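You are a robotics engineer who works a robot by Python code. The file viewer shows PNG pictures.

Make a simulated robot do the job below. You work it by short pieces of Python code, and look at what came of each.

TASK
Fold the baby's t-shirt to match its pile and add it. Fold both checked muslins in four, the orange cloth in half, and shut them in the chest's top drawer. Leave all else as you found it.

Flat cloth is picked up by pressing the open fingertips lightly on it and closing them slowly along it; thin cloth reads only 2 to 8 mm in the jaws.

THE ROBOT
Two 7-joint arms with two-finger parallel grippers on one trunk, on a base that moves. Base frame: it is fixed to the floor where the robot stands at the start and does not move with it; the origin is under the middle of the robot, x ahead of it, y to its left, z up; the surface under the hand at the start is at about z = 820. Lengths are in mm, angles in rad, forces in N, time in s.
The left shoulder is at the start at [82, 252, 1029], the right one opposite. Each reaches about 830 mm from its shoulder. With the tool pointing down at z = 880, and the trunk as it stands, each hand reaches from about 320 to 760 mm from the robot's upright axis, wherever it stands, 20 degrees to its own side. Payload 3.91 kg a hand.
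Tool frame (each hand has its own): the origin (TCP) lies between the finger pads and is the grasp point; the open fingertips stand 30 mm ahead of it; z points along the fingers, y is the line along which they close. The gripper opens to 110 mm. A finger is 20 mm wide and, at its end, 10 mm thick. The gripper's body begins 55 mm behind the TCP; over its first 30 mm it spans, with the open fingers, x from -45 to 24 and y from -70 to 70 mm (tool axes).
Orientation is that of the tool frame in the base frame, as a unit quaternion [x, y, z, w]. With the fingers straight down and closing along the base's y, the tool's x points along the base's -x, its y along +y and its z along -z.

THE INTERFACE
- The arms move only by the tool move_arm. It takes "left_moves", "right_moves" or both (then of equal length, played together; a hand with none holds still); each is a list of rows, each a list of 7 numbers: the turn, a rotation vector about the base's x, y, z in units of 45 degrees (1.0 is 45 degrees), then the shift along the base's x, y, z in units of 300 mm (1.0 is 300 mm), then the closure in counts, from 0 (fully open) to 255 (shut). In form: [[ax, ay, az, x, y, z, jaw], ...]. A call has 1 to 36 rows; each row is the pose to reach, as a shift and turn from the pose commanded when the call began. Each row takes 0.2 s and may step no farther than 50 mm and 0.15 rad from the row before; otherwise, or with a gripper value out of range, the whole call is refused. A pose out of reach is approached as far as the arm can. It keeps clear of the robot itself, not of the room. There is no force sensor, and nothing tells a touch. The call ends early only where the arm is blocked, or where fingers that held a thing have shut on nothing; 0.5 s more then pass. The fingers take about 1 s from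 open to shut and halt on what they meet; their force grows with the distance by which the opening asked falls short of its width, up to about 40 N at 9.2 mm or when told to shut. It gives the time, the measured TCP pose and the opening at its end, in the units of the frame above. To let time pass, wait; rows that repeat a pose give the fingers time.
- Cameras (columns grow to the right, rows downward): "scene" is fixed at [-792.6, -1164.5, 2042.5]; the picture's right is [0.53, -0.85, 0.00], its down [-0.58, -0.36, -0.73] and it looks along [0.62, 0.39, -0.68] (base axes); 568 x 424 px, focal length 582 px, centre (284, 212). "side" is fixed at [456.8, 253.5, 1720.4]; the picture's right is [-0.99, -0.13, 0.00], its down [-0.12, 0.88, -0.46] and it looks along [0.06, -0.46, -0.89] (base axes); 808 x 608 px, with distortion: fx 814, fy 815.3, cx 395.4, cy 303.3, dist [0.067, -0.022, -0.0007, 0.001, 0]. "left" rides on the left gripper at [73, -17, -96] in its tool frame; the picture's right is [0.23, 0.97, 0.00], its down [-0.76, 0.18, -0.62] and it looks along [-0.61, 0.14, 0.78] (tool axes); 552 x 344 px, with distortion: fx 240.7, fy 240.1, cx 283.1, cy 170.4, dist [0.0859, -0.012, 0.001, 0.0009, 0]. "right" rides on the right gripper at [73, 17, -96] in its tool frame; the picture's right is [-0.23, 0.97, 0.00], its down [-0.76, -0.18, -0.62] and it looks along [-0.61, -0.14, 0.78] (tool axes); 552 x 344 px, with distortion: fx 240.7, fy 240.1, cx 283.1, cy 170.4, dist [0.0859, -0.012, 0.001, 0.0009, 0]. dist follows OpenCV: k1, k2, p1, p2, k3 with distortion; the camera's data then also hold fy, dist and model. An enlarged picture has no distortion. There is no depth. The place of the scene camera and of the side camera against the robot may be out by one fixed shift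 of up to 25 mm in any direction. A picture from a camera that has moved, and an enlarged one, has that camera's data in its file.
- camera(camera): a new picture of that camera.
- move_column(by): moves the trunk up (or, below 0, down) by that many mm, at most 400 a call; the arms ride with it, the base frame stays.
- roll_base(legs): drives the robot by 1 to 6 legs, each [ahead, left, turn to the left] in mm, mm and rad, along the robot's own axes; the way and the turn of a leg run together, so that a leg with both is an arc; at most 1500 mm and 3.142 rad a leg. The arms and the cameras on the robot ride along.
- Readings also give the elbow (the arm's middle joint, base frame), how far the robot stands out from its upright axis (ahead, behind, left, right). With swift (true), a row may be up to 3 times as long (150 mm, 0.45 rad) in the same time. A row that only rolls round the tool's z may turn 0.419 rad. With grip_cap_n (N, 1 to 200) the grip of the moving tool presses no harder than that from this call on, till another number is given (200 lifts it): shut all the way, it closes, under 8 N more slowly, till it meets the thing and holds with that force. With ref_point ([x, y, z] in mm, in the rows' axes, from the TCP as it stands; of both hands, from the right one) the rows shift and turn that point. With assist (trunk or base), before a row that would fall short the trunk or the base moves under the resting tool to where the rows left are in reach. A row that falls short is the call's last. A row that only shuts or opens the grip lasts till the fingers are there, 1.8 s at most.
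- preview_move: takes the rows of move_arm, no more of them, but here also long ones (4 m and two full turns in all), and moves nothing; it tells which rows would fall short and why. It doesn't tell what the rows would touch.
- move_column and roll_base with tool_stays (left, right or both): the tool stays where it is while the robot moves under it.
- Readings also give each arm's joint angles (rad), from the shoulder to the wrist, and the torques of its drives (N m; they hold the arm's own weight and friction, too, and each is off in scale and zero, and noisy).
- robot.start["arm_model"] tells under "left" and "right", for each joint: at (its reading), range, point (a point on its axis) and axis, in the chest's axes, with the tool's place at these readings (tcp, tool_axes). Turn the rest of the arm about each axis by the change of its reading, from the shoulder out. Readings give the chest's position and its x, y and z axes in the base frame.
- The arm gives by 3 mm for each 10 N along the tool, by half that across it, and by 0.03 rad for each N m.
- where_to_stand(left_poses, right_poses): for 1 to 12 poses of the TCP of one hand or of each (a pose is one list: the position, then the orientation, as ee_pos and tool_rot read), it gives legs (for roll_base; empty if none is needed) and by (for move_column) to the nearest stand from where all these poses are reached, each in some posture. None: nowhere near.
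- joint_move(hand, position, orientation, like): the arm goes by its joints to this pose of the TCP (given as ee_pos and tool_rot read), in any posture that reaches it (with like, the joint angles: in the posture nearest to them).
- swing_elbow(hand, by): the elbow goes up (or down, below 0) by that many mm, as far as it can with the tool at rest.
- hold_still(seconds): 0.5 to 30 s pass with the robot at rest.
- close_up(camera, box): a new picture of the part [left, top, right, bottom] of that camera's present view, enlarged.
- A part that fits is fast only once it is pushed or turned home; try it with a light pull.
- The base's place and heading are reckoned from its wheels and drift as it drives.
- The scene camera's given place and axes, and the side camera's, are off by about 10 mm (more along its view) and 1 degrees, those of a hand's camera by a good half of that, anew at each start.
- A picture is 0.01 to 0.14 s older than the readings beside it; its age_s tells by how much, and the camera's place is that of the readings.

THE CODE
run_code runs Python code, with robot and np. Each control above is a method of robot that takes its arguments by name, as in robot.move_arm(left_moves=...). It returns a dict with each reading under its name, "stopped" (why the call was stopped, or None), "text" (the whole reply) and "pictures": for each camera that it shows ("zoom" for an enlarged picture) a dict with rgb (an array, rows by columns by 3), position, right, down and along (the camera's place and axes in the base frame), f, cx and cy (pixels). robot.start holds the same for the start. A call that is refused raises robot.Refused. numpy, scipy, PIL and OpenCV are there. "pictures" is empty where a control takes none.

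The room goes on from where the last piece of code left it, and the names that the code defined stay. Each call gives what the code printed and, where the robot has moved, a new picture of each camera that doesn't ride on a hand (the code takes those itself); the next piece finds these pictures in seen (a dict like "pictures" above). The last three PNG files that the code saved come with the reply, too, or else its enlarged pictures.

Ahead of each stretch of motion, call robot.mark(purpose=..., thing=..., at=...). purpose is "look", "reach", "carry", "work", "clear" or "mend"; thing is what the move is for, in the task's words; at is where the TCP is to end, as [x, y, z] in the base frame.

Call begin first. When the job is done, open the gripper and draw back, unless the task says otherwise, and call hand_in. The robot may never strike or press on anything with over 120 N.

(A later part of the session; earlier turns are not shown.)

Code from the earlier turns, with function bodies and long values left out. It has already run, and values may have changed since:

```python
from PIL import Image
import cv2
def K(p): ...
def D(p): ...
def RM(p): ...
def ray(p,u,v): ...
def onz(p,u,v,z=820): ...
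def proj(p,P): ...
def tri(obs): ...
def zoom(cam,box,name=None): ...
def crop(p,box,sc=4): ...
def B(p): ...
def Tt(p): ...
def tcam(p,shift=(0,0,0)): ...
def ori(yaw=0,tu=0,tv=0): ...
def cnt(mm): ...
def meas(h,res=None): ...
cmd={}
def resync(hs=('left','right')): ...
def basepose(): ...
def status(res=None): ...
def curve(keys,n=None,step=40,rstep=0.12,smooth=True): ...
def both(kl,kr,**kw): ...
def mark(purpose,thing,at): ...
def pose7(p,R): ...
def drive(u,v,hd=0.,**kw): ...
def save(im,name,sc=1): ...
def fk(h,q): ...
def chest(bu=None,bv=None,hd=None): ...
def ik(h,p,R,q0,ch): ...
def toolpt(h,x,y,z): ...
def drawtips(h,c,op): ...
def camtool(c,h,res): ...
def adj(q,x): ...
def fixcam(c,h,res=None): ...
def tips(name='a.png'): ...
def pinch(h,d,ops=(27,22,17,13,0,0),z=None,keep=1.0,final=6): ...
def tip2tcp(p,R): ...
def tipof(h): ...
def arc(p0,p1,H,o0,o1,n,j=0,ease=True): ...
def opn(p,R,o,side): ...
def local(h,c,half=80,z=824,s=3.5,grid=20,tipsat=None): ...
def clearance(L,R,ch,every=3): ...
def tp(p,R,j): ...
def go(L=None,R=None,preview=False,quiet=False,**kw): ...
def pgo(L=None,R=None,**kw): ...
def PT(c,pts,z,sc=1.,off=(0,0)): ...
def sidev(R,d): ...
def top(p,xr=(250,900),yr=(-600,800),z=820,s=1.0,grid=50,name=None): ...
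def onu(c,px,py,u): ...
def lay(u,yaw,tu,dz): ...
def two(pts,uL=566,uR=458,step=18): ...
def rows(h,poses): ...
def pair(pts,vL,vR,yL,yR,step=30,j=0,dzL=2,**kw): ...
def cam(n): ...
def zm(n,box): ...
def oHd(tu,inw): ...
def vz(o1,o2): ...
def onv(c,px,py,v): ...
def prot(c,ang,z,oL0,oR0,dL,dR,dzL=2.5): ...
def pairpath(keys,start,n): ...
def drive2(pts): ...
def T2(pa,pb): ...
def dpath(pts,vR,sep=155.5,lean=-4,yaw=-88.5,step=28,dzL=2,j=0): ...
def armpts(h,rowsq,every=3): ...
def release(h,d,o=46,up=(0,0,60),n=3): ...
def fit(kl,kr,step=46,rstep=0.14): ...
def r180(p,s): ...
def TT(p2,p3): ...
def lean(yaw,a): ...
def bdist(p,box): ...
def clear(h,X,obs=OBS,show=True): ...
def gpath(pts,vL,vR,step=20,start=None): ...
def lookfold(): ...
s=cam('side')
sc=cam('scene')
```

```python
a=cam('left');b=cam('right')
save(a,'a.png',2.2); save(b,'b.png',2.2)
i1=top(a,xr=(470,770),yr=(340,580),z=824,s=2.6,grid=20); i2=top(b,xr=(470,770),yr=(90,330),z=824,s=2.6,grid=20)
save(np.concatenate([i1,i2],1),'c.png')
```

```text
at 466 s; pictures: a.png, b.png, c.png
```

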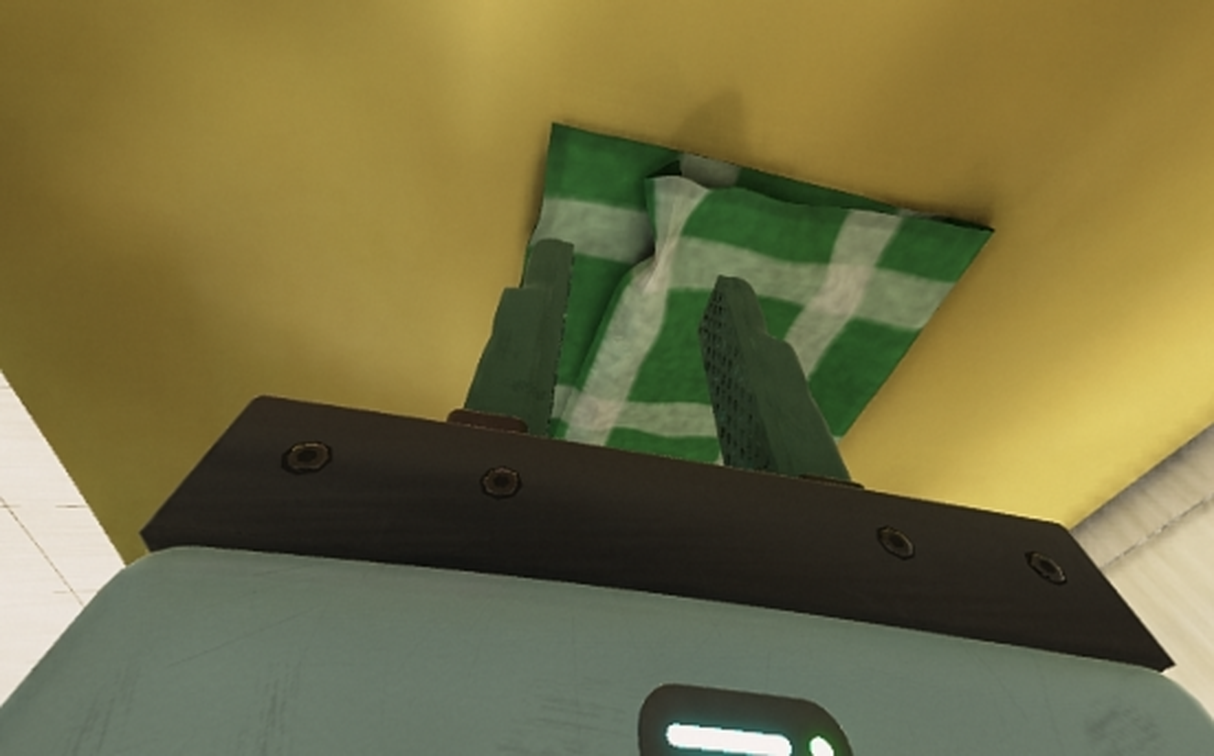

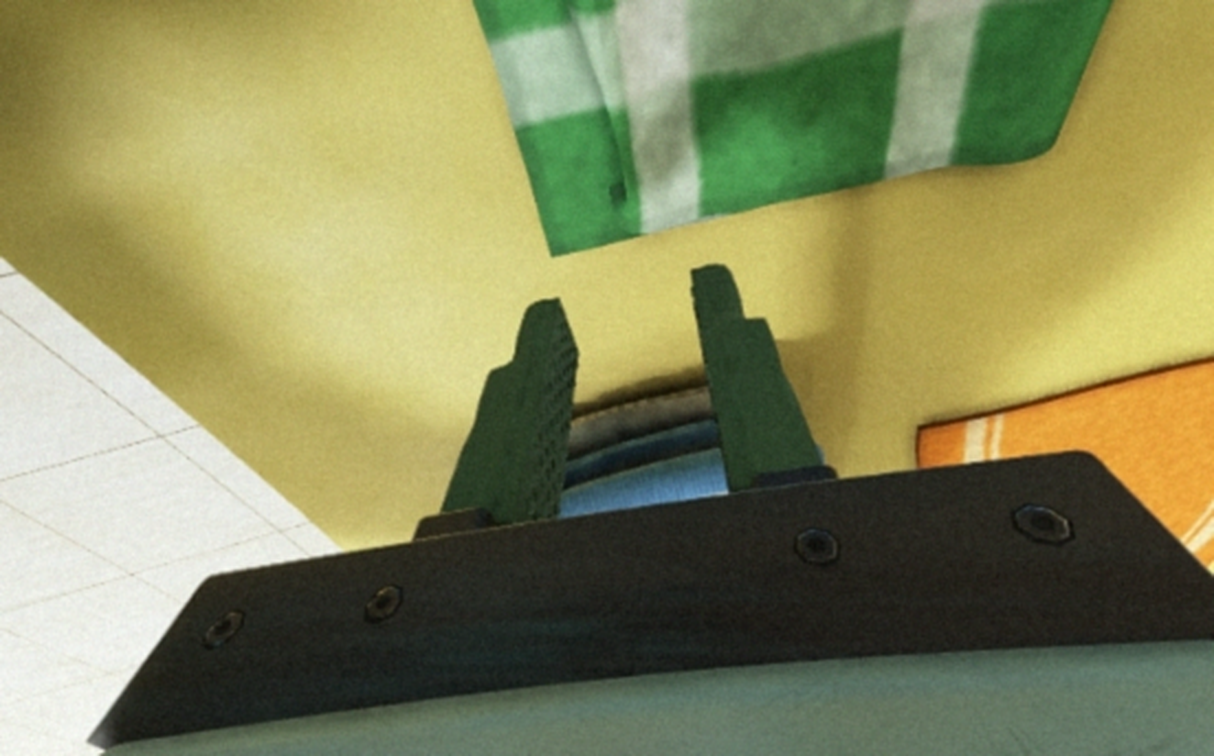

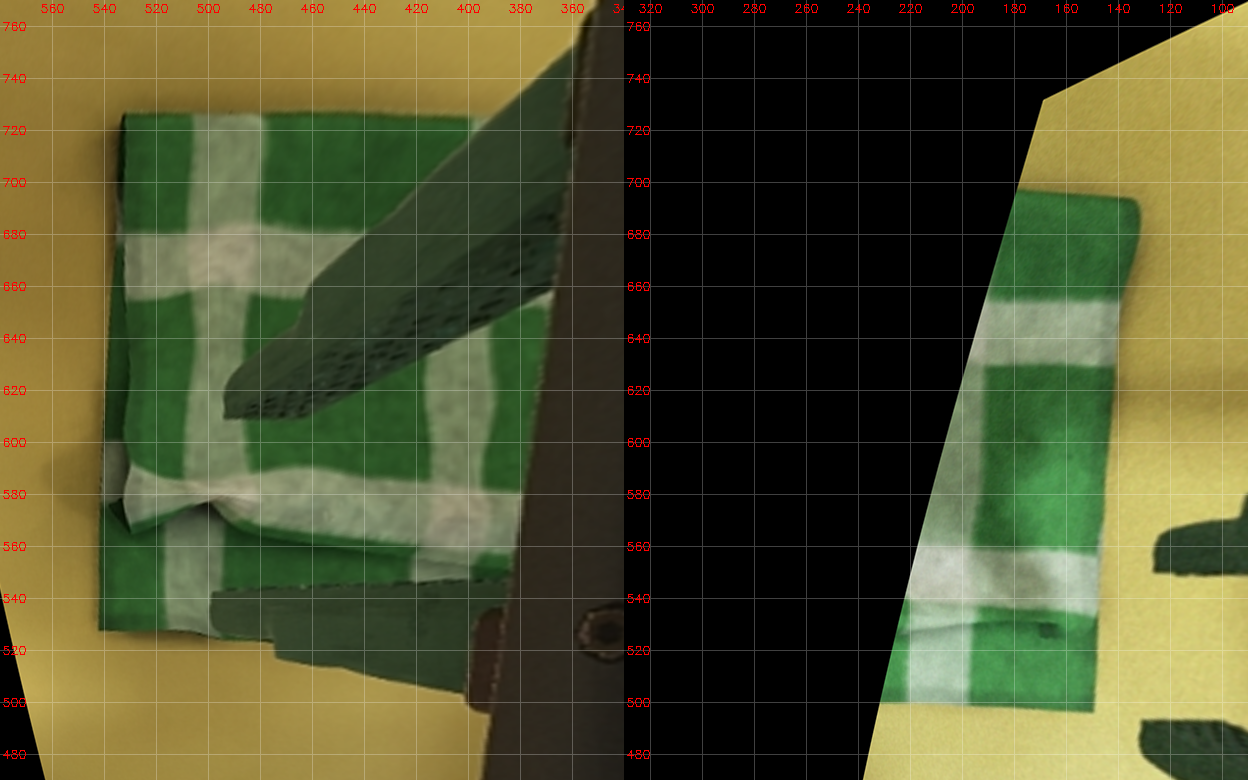

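```python
s=zm('side',[60,330,380,608])
top(s,xr=(500,770),yr=(90,420),z=824,s=3,grid=20,name='a.png')
oL=ori(-90,-2,0); oR=ori(-93,-2,0)
kl=[cmd['left'],tp([660,514,890],ori(-90,1,0),42),tp([709,512,862],oL,42)]
kr=[cmd['right'],tp([630,163,890],ori(-92,1,0),42),tp([676,161,862],oR,42)]
L,R=fit(kl,kr,step=36); print(len(L)); go(L,R,preview=True); clear('left',L); clear('right',R)
```

```text
5
every row is in reach
left []
right []
at 466 s; pictures: scene, side, a.png
```

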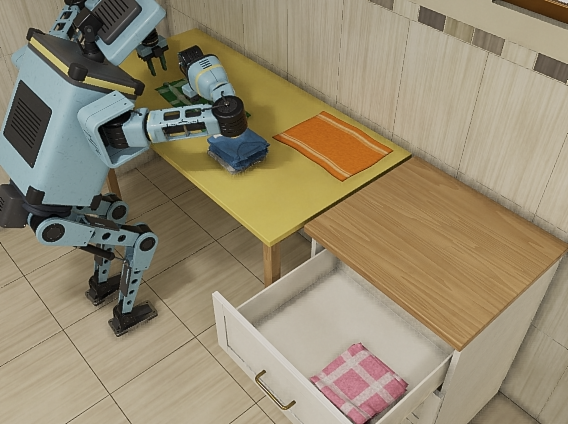

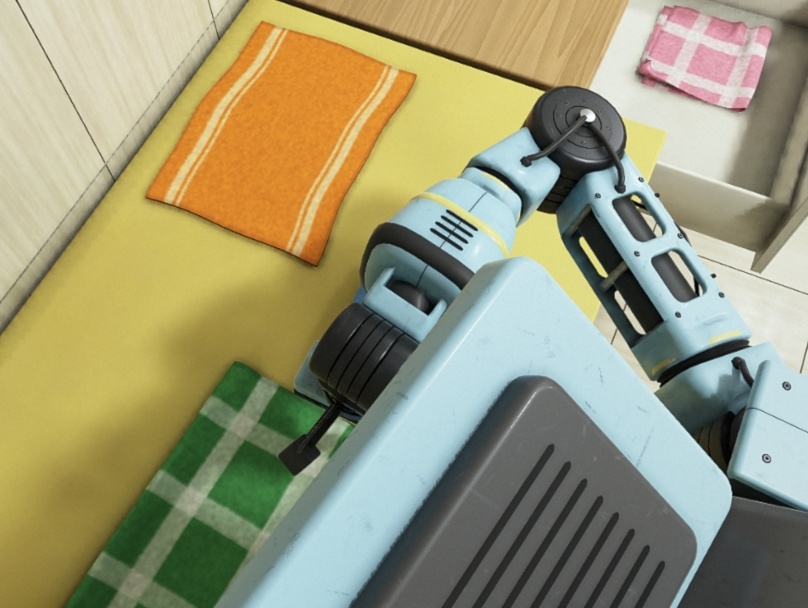

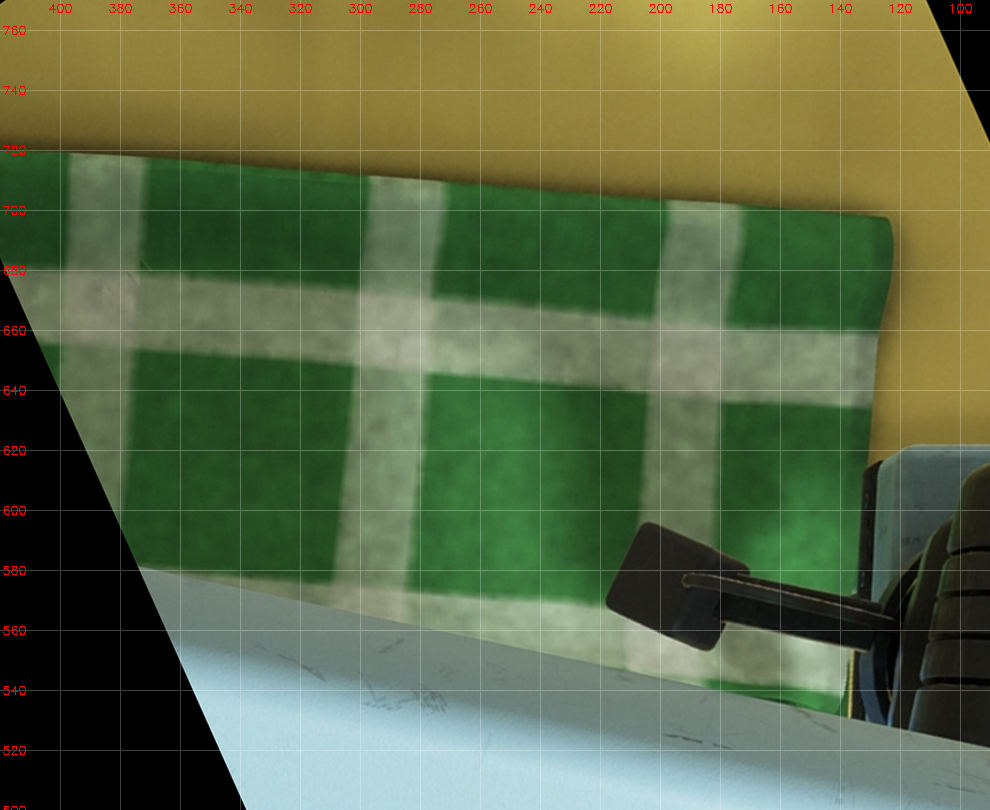

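```python
oL=ori(-91,-2,0); oR=ori(-94,-2,0)
kl=[cmd['left'],tp([660,514,890],ori(-90,1,0),42),tp([708,513,860],oL,42)]
kr=[cmd['right'],tp([630,161,890],ori(-92,1,0),42),tp([679,158,860],oR,42)]
L,R=fit(kl,kr,step=36)
mark('mend','green checked muslin',[708,513,857])
go(L,R)
a=cam('left');b=cam('right')
save(np.concatenate([a['rgb'],b['rgb']],1),'a.png',1.4)
i1=top(a,xr=(600,780),yr=(440,580),z=826,s=4,grid=20); i2=top(b,xr=(600,780),yr=(100,240),z=826,s=4,grid=20)
save(np.concatenate([i1,i2],1),'b.png')
```

```text
left pos [708.8 513.3 890.3] err [-0.2  0.3  0.3] rerr 0.003 z [-0.04 -0.   -1.  ] x [ 0.02  1.   -0.  ] open 42.8 q [ 2.32  0.45 -1.7   1.24  1.76 -1.58 -0.8 ] elb [ 478.  710. 1079.]
right pos [679.4 157.3 890.9] err [-0.6 -0.7  0.9] rerr 0.004 z [-0.04  0.   -1.  ] x [ 0.07  1.   -0.  ] open 41.5 q [ 2.2   0.53 -1.48  1.4  -1.53  1.7  -0.64] elb [ 466.  -56. 1047.]
t 467.6 base [ 86. 341.] -0.005 chest z 1044.6 stopped None
at 468 s; pictures: scene, side, a.png, b.png
```

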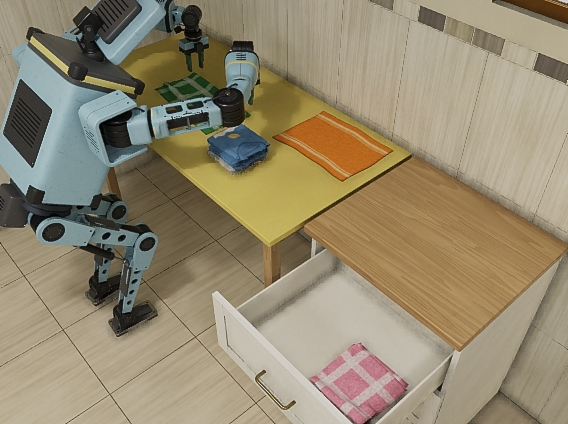

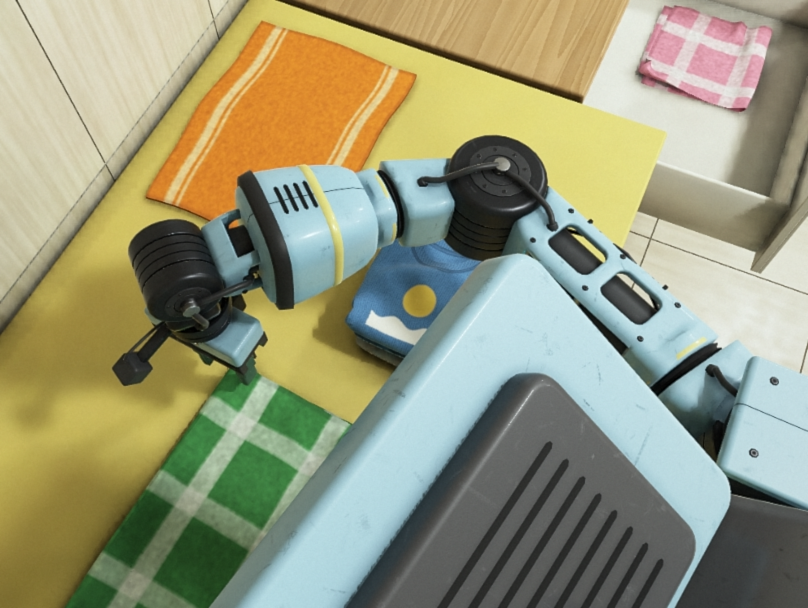

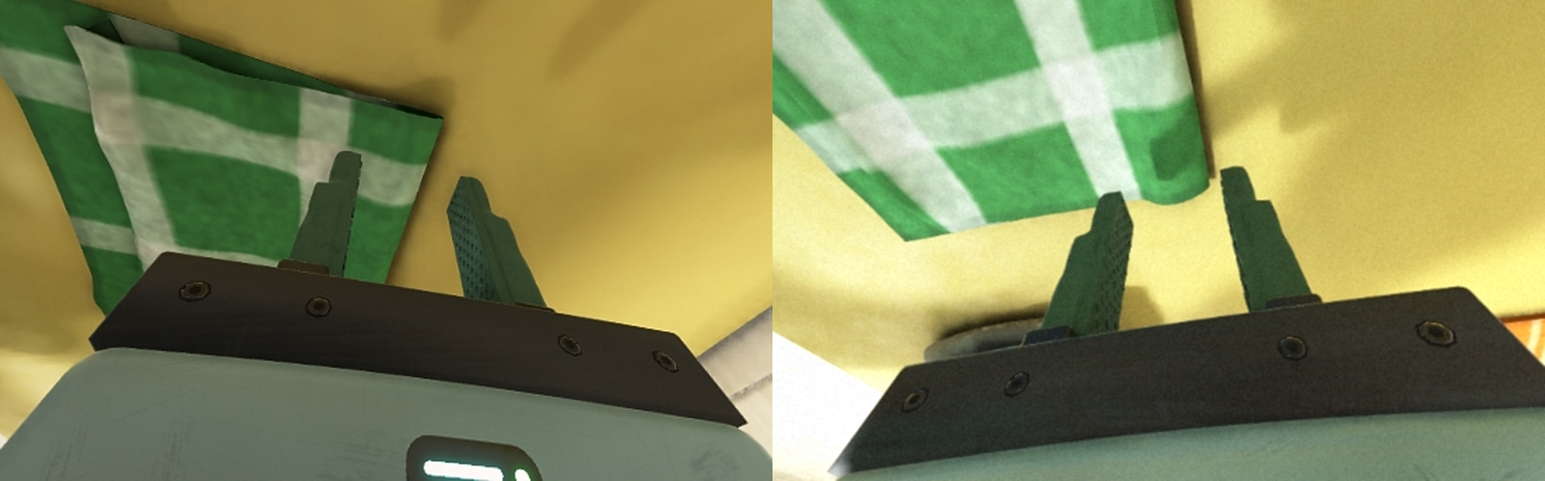

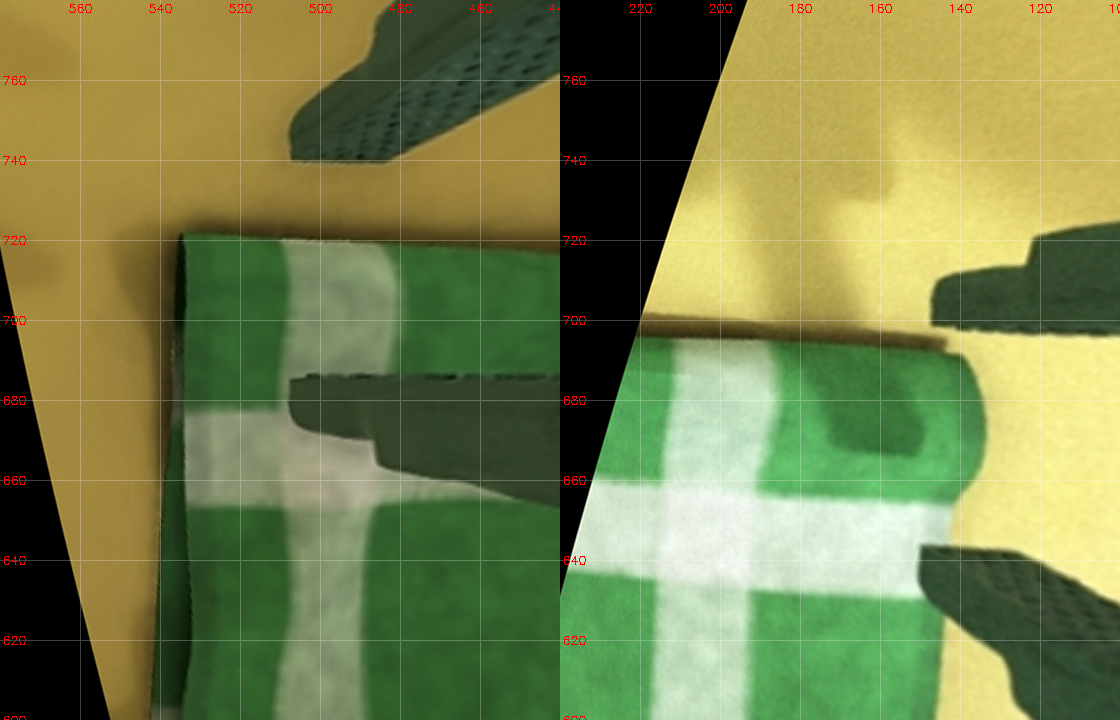

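```python
L=[tp([708,514,845],oL,42),tp([708,514,830],oL,42),tp([708,514,822.8],oL,42),tp([708,514,822.8],oL,42)]
R=[tp([681,161,843],oR,42),tp([681,161,828],oR,42),tp([681,161,820.3],oR,42),tp([681,161,820.3],oR,42)]
mark('mend','green checked muslin',[708,514,853])
go(L,R)
a=cam('left');b=cam('right')
save(np.concatenate([a['rgb'],b['rgb']],1),'a.png',1.4)
```

```text
left pos [708.8 513.5 856.1] err [-0.2 -0.5  3.3] rerr 0.003 z [-0.03 -0.   -1.  ] x [ 0.01  1.   -0.  ] open 42.8 q [ 2.27  0.46 -1.71  1.25  1.71 -1.53 -0.79] elb [ 480.  711. 1061.]
right pos [681.9 160.8 853.1] err [-0.1 -0.2  2.8] rerr 0.004 z [-0.03  0.   -1.  ] x [0.07 1.   0.  ] open 41.2 q [ 2.14  0.52 -1.51  1.4  -1.57  1.64 -0.64] elb [ 467.  -53. 1028.]
t 468.4 base [ 86. 342.] -0.005 chest z 1044.4 stopped None
at 468 s; pictures: scene, side, a.png
```

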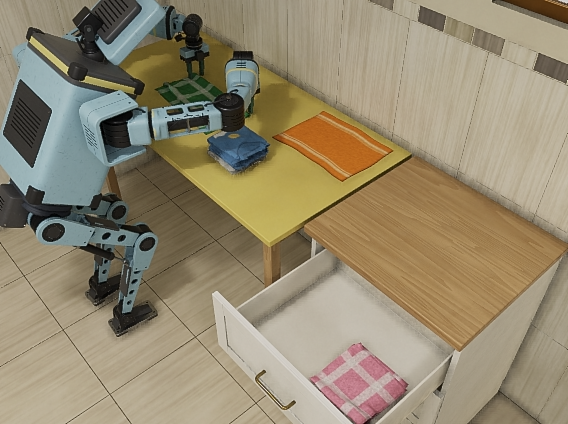

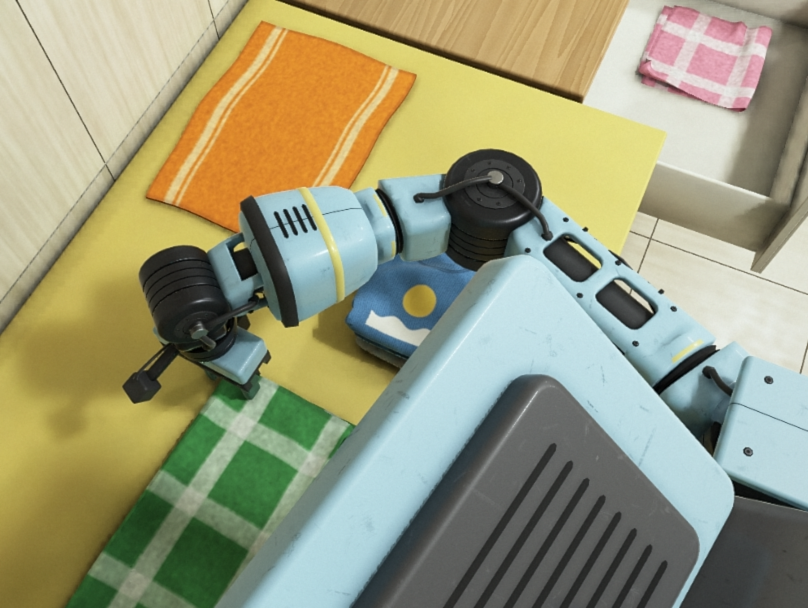

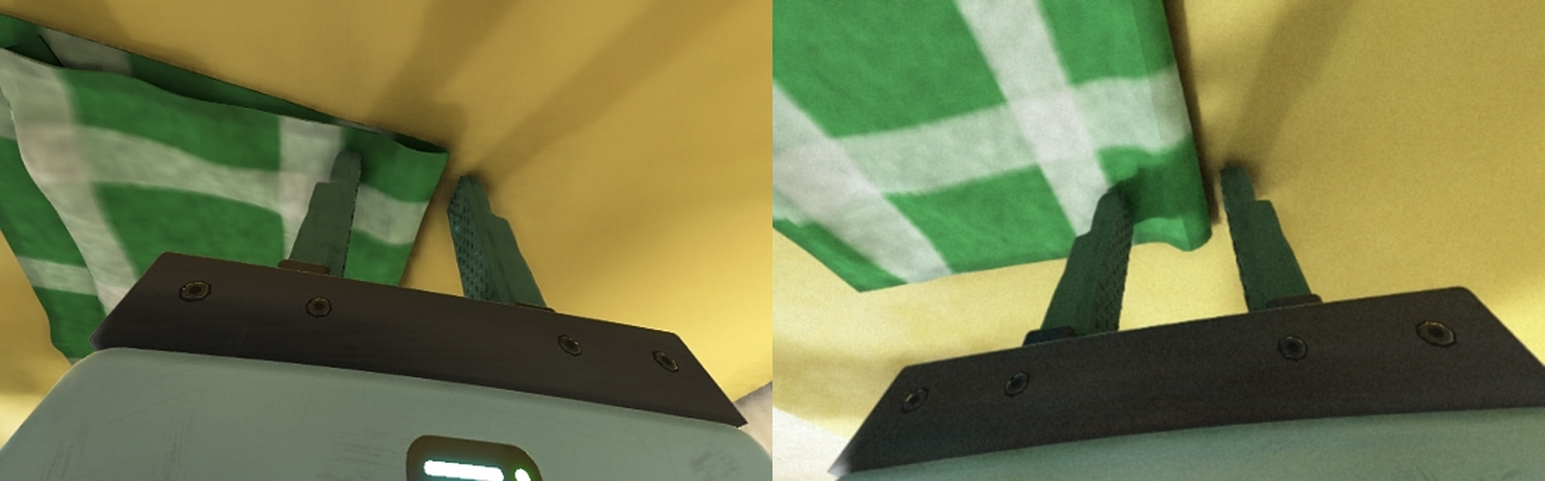

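```python
ops=(35,29,23,18,13,0,0)
L=pinch('left',[-1,0],ops); R=pinch('right',[-1,0.07],ops)
go(L,R)
a=cam('left');b=cam('right')
save(np.concatenate([a['rgb'],b['rgb']],1),'a.png',1.4)
```

```text
left pos [691.8 512.5 857. ] err [ 0.7 -1.5  4.2] rerr 0.009 z [-0.03 -0.   -1.  ] x [ 0.02  1.   -0.  ] open 4.0 q [ 2.3   0.5  -1.74  1.36  1.73 -1.51 -0.73] elb [ 474.  724. 1066.]
right pos [663.9 163.5 853.7] err [-0.1  1.3  3.4] rerr 0.011 z [-0.03  0.   -1.  ] x [0.06 1.   0.  ] open 4.8 q [ 2.14  0.56 -1.5   1.5  -1.57  1.64 -0.58] elb [ 462.  -64. 1026.]
t 470.2 base [ 86. 342.] -0.005 chest z 1042.0 stopped None
at 470 s; pictures: scene, side, a.png
```

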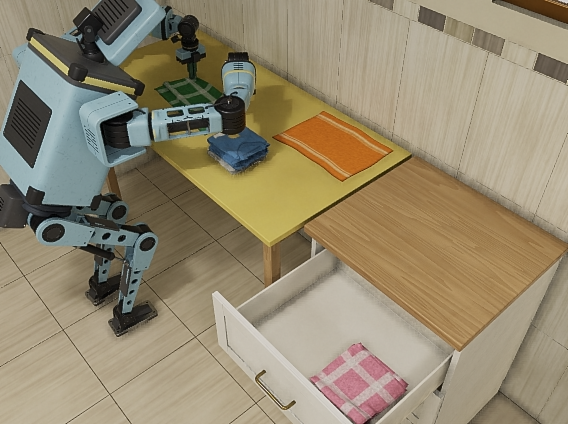

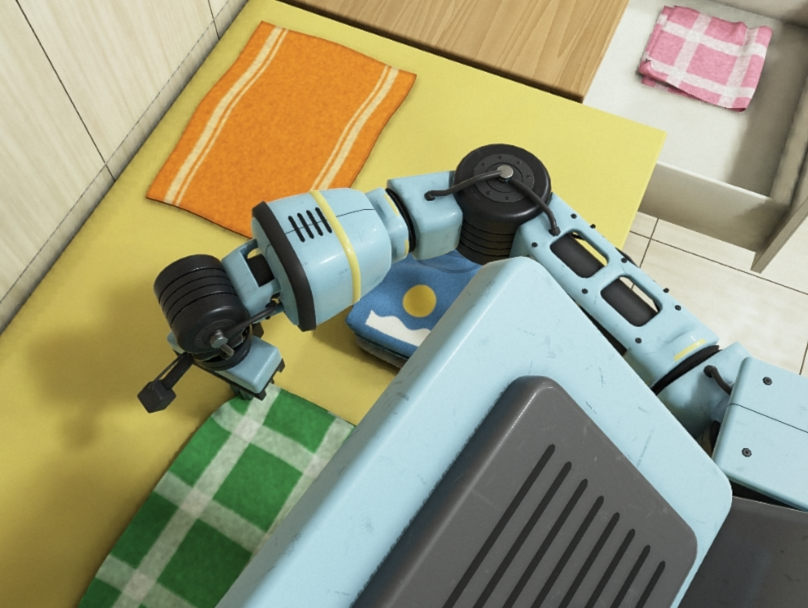

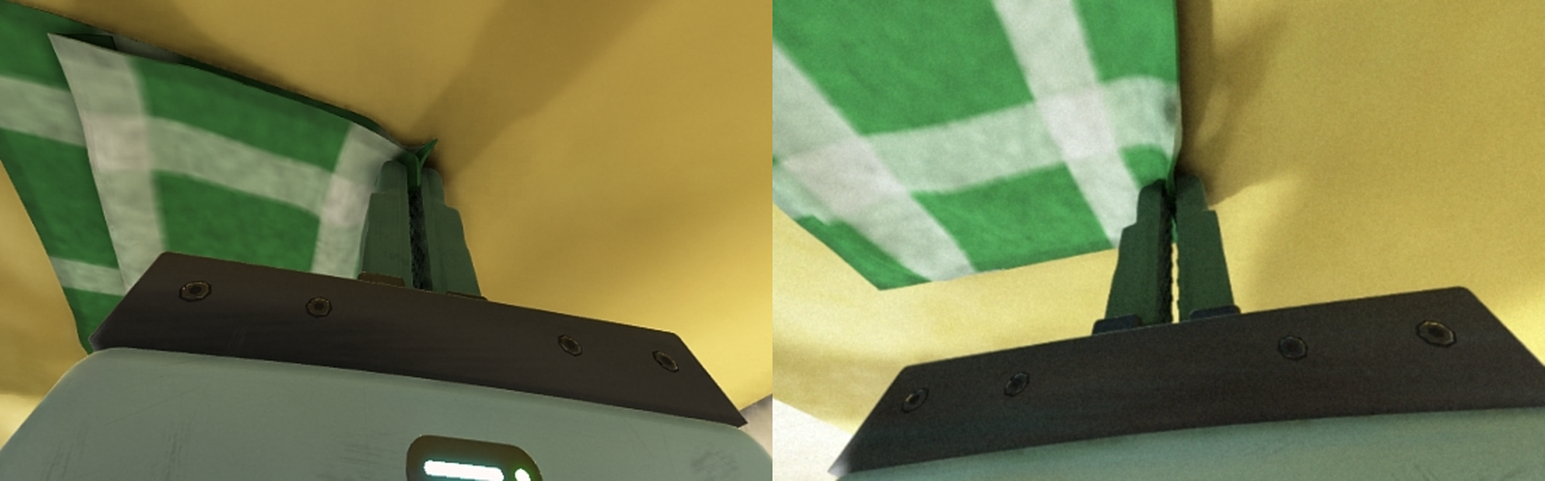

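```python
def gp2(pts,vL,vR,du=9,step=24,start=None,yaw=(-90,-90),dz=2.5):
    s=start or cmd
    kl=[s['left']]+[tp([u+du,vL,z+dz],ori(yaw[0],tu,0),0) for u,z,tu in pts]
    kr=[s['right']]+[tp([u,vR,z],ori(yaw[1],tu,0),0) for u,z,tu in pts]
    return both(kl,kr,step=step)
L,R=gp2([(645,870,-4),(590,950,-6),(525,1005,-8),(495,1030,-8)],514,161.5,step=30)
print(len(L)); go(L,R,preview=True); clear('left',L); clear('right',R)
L2,R2=gp2([(488,992,-14),(515,964,-15),(555,941,-12),(598,913,-6),(641,873,2),(683,826,8)],514,161.5,start={'left':L[-1],'right':R[-1]},step=20)
print(len(L2)); go(L+L2,R+R2,preview=True)
mL=tp([700,338,824],ori(-180,0,0),84); mR=tp([538,338,824],ori(-180,17,0),84)
Lm,Rm=fit([L2[-1],tp([715,480,900],ori(-120,0,0),60),tp([705,350,880],ori(-175,0,0),84),mL],[R2[-1],tp([600,200,900],ori(-120,10,0),60),tp([535,325,880],ori(-175,17,0),84),mR])
go([L2[-1]]+Lm,[R2[-1]]+Rm,preview=True)
```

```text
10
every row is in reach
left []
right []
15
every row is in reach
every row is in reach
at 470 s; pictures: scene, side
```

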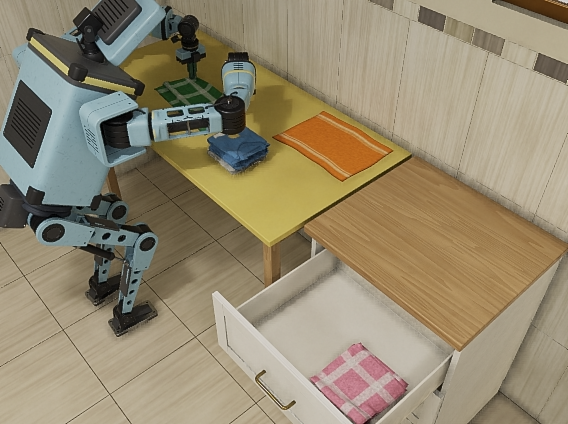

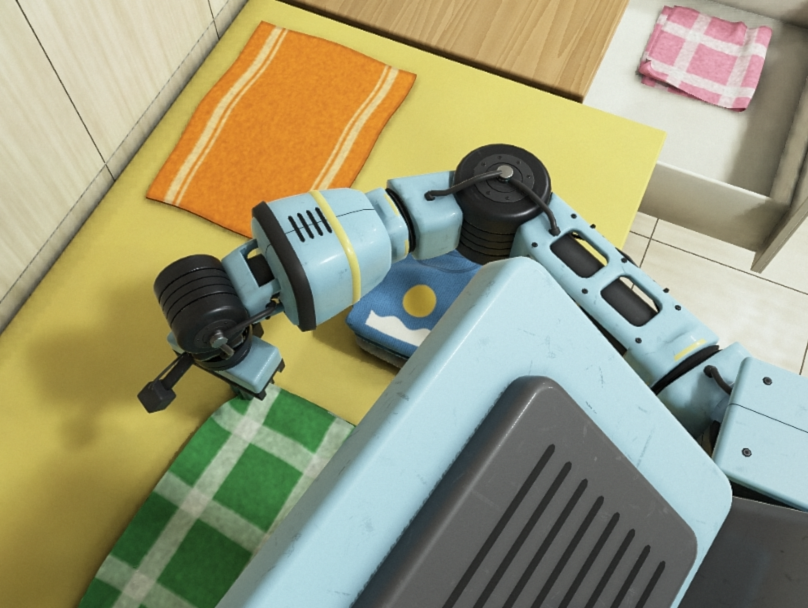

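```python
L,R=gp2([(650,870,-4),(598,950,-6),(535,1008,-8),(497,1030,-8)],514,161.5,step=28)
mark('mend','green checked muslin',[510,514,1062])
go(L,R)
a=cam('left');b=cam('right')
save(np.concatenate([a['rgb'],b['rgb']],1),'a.png',1.4)
save(zm('scene',[110,20,270,140]),'c.png',1.5)
```

```text
left pos [ 510.   513.8 1062.4] err [-0.2 -0.2  0.2] rerr 0.002 z [-0.14  0.   -0.99] x [-0.  1.  0.] open 2.5 q [ 2.67  0.7  -1.52  1.84  2.18 -1.85 -0.31] elb [ 410.  782. 1165.]
right pos [ 500.9  161.2 1059.7] err [-0.3 -0.3 -0. ] rerr 0.007 z [-0.13 -0.   -0.99] x [ 0.  1. -0.] open 2.2 q [ 2.65  0.71 -1.49  1.88 -0.96  1.86 -0.3 ] elb [ 403. -108. 1159.]
t 473.0 base [ 86. 342.] -0.005 chest z 1042.6 stopped None
at 475 s; pictures: scene, side, a.png, c.png
```

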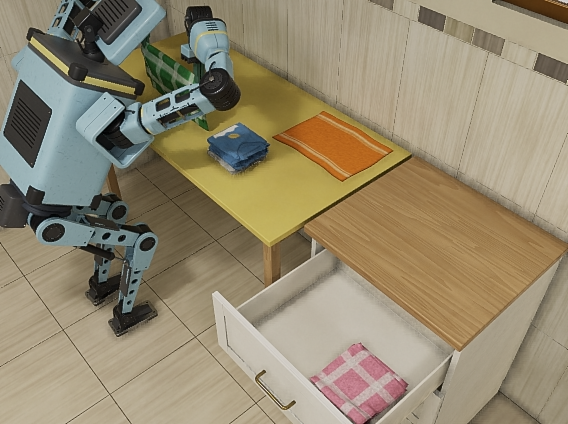

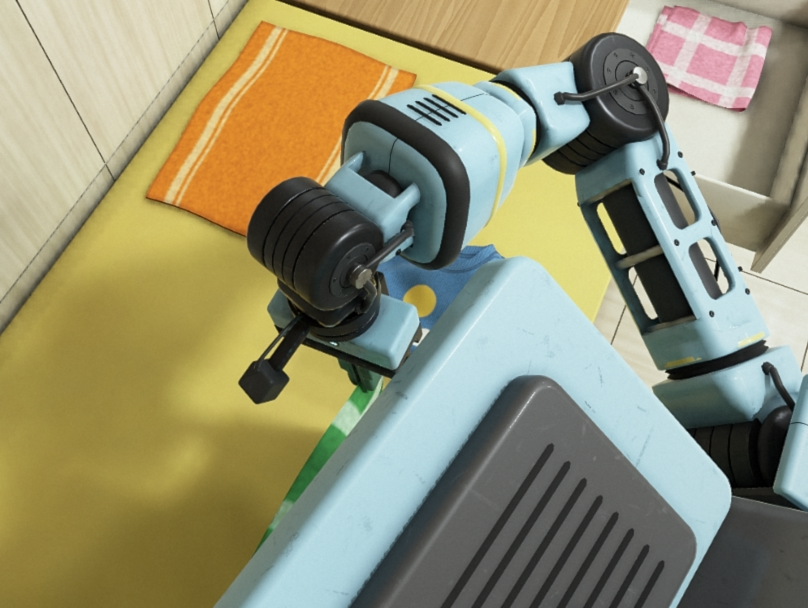

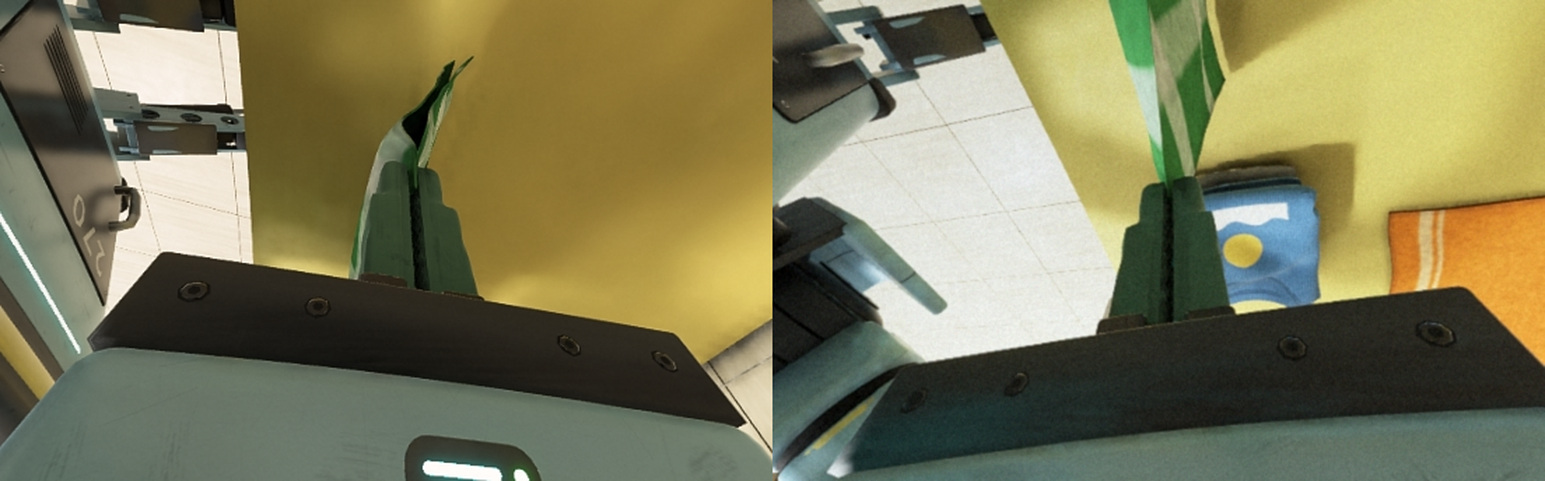

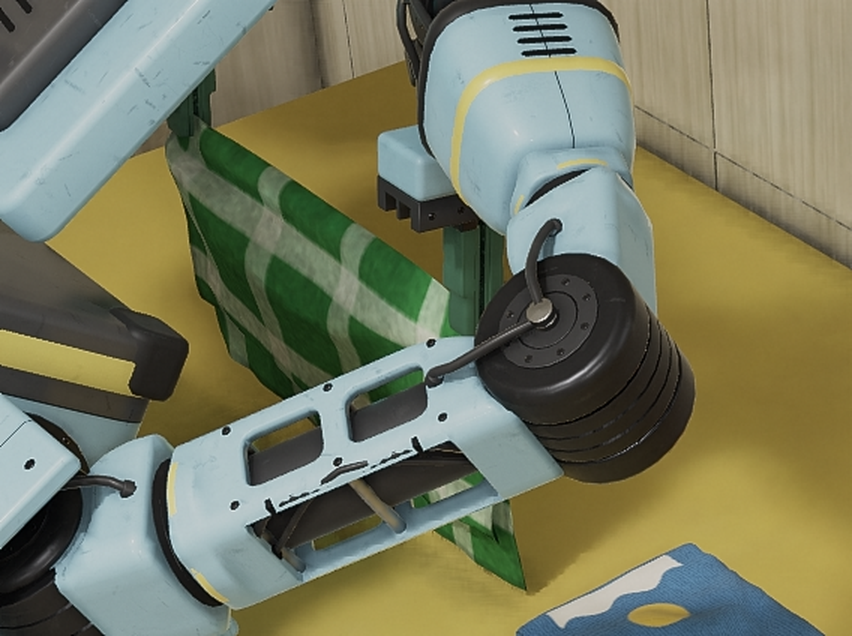

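```python
save(zm('scene',[135,45,215,135]),'a.png',2)
save(zm('left',[240,20,370,150]),'b.png',2)
save(zm('right',[200,0,380,150]),'c.png',2)
```

```text
at 475 s; pictures: a.png, b.png, c.png
```

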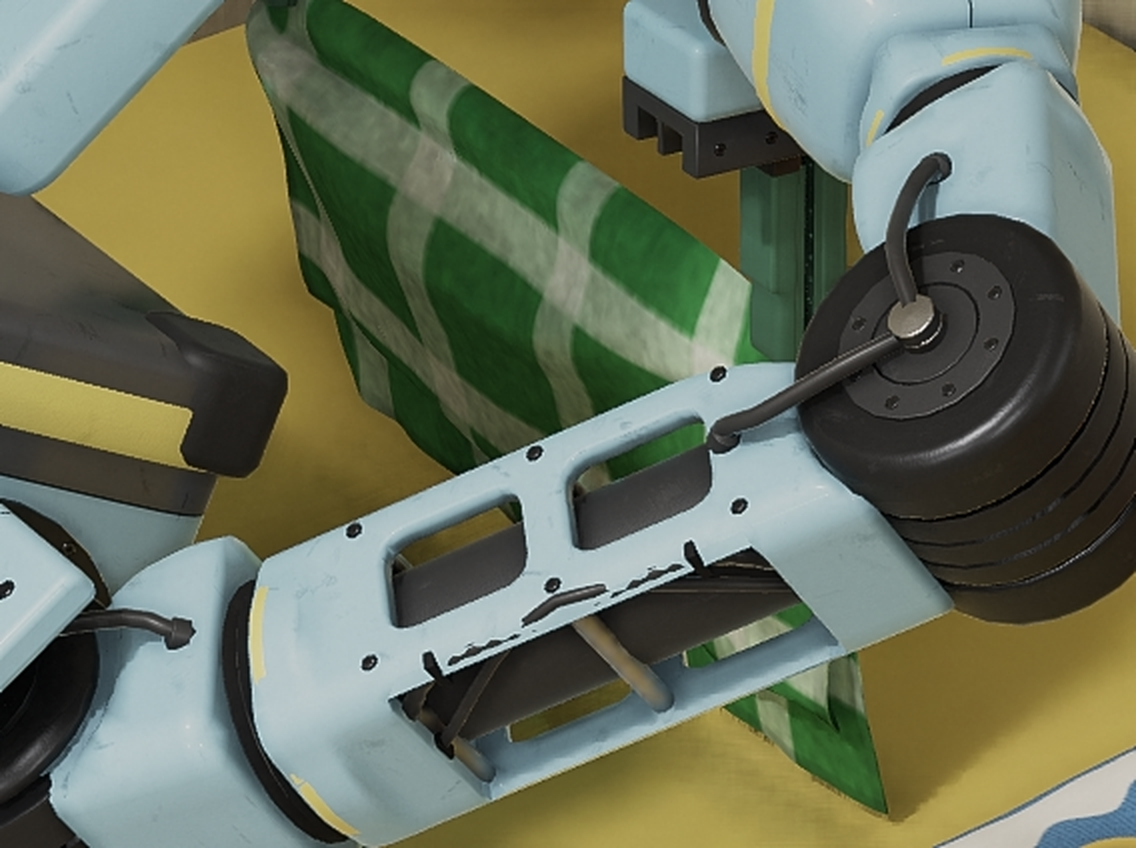

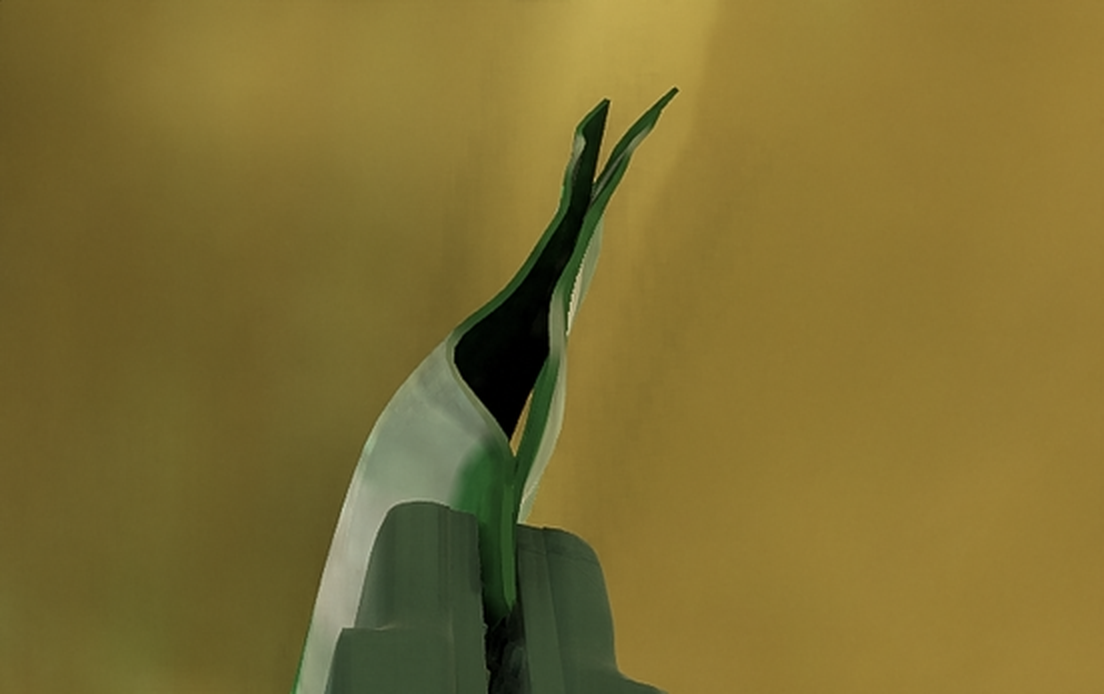

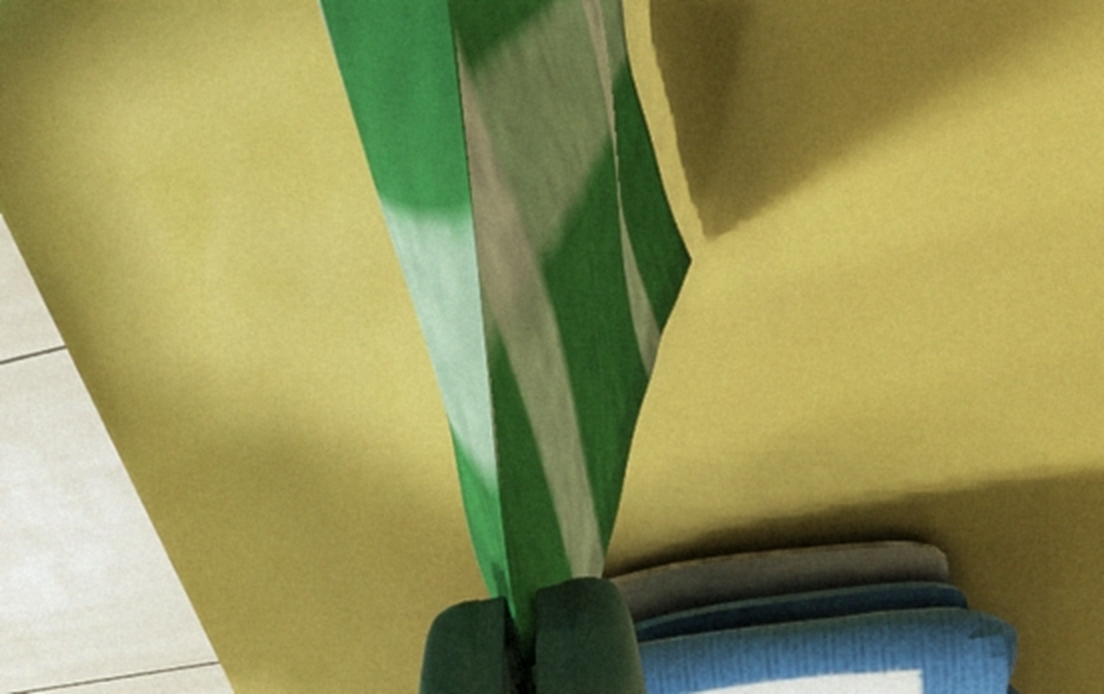

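```python
def shake(offs,inn=4):
    L=[];R=[]
    for du,dz in offs:
        p,Rr,j=cmd['left']; L.append((p+[du,-inn,dz],Rr,0))
        p,Rr,j=cmd['right']; R.append((p+[du,inn,dz],Rr,0))
    return L,R
L,R=shake([(22,22),(-20,30),(24,16),(-20,30),(24,16),(0,16)])
mark('mend','green checked muslin',[510,510,1078])
go(L,R)
robot.hold_still(seconds=0.8)
save(zm('scene',[135,45,215,135]),'a.png',1.6)
a=cam('left');b=cam('right')
save(np.concatenate([a['rgb'],b['rgb']],1),'b.png',1.4)
```

```text
left pos [ 507.4  510.  1079.4] err [-2.7  0.   1.2] rerr 0.002 z [-0.14  0.   -0.99] x [-0.  1.  0.] open 2.5 q [ 2.68  0.67 -1.5   1.81  2.21 -1.88 -0.3 ] elb [ 410.  777. 1172.]
right pos [ 498.9  165.9 1076.7] err [-2.3  0.4  1. ] rerr 0.003 z [-0.14  0.   -0.99] x [0. 1. 0.] open 2.2 q [ 2.66  0.69 -1.48  1.84 -0.93  1.89 -0.3 ] elb [ 404. -101. 1166.]
t 477.3 base [ 86. 342.] -0.005 chest z 1042.7 stopped None
at 479 s; pictures: scene, side, a.png, b.png
```

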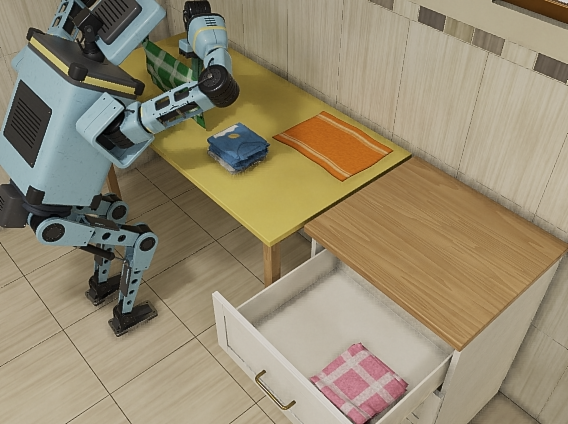

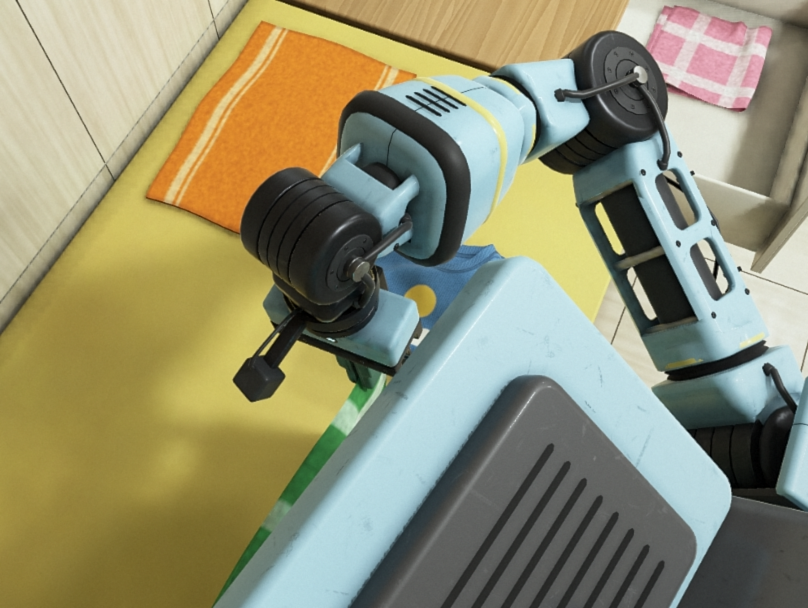

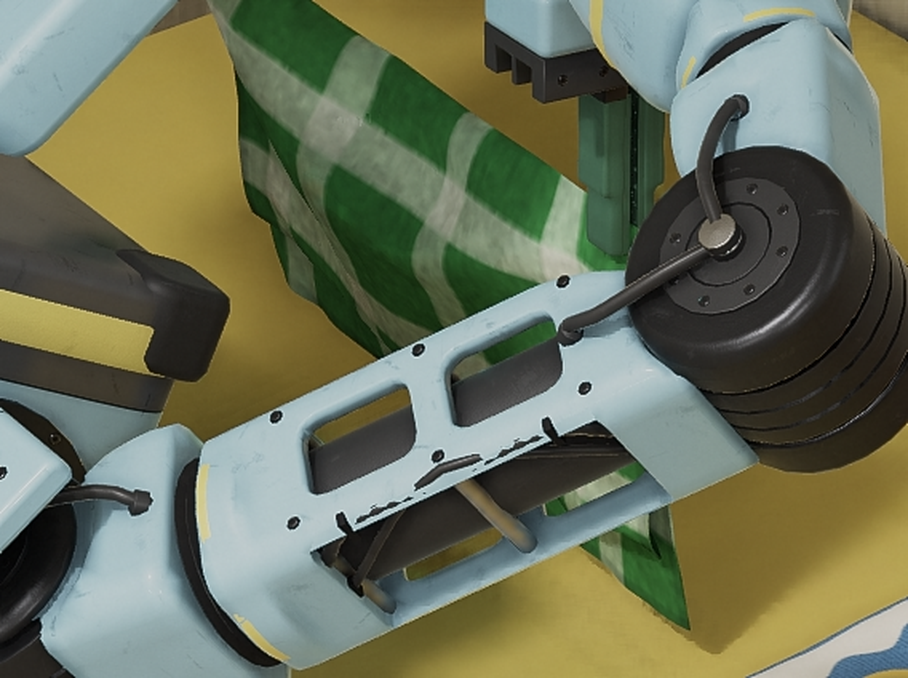

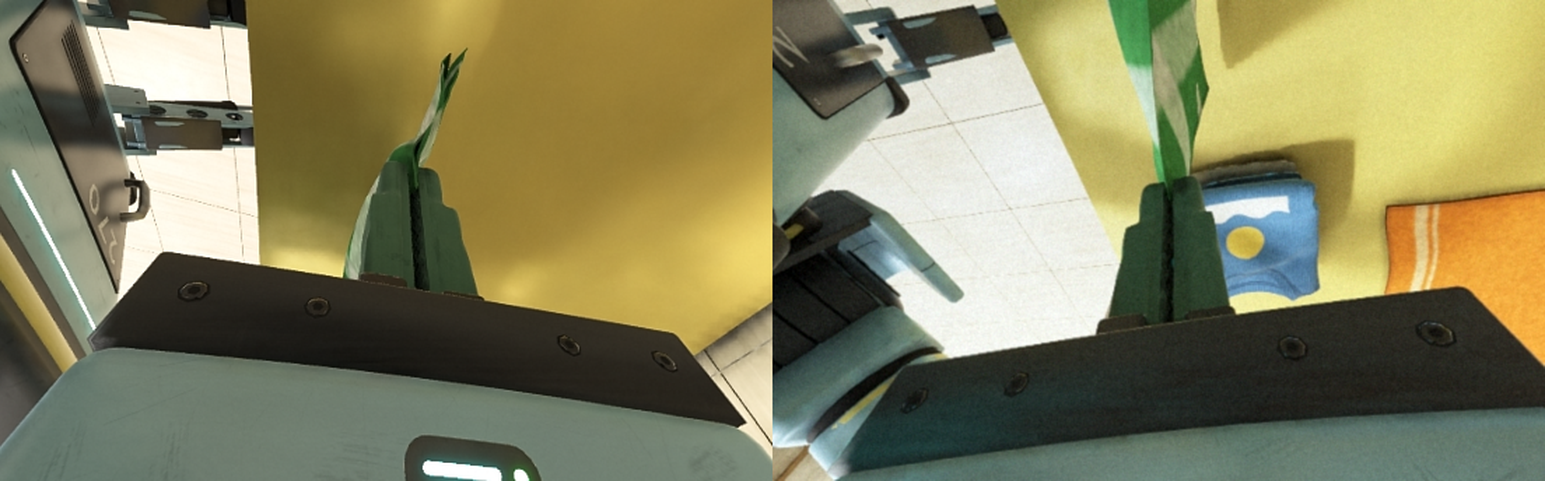

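```python
def front(p,u,vr,zr,s=2.5,grid=20,name=None):
    H=int((zr[1]-zr[0])*s);W=int((vr[1]-vr[0])*s)
    vv,zz=np.meshgrid(vr[1]-np.arange(W)/s,zr[1]-np.arange(H)/s)
    P=np.stack([np.full(vv.size,u),vv.ravel(),zz.ravel()],1)
    uv=proj(p,P).astype(np.float32)
    im=cv2.remap(np.ascontiguousarray(p['rgb']),uv[:,0].reshape(H,W),uv[:,1].reshape(H,W),cv2.INTER_CUBIC)
    ov=im.copy(); xs=range(int(np.ceil(zr[0]/grid))*grid,int(zr[1]),grid); ys=range(int(np.ceil(vr[0]/grid))*grid,int(vr[1]),grid)
    for x in xs: r=int((zr[1]-x)*s);cv2.line(ov,(0,r),(W,r),(255,255,255),1)
    for y in ys: c=int((vr[1]-y)*s);cv2.line(ov,(c,0),(c,H),(255,255,255),1)
    im=cv2.addWeighted(im,0.85,ov,0.15,0)
    for x in xs: r=int((zr[1]-x)*s);cv2.putText(im,str(x),(2,r+4),0,0.4,(255,0,0),1)
    for y in ys: c=int((vr[1]-y)*s);cv2.putText(im,str(y),(c-4*len(str(y)),12),0,0.4,(255,0,0),1)
    if name: Image.fromarray(im).save(name)
    return im
z=zm('scene',[125,30,225,140]); front(z,497,(100,580),(820,1090),name='a.png')
save(zm('scene',[175,95,220,135]),'b.png',1.5)
save(zm('left',[270,20,370,130]),'c.png',1.5)
```

```text
at 479 s; pictures: a.png, b.png, c.png
```

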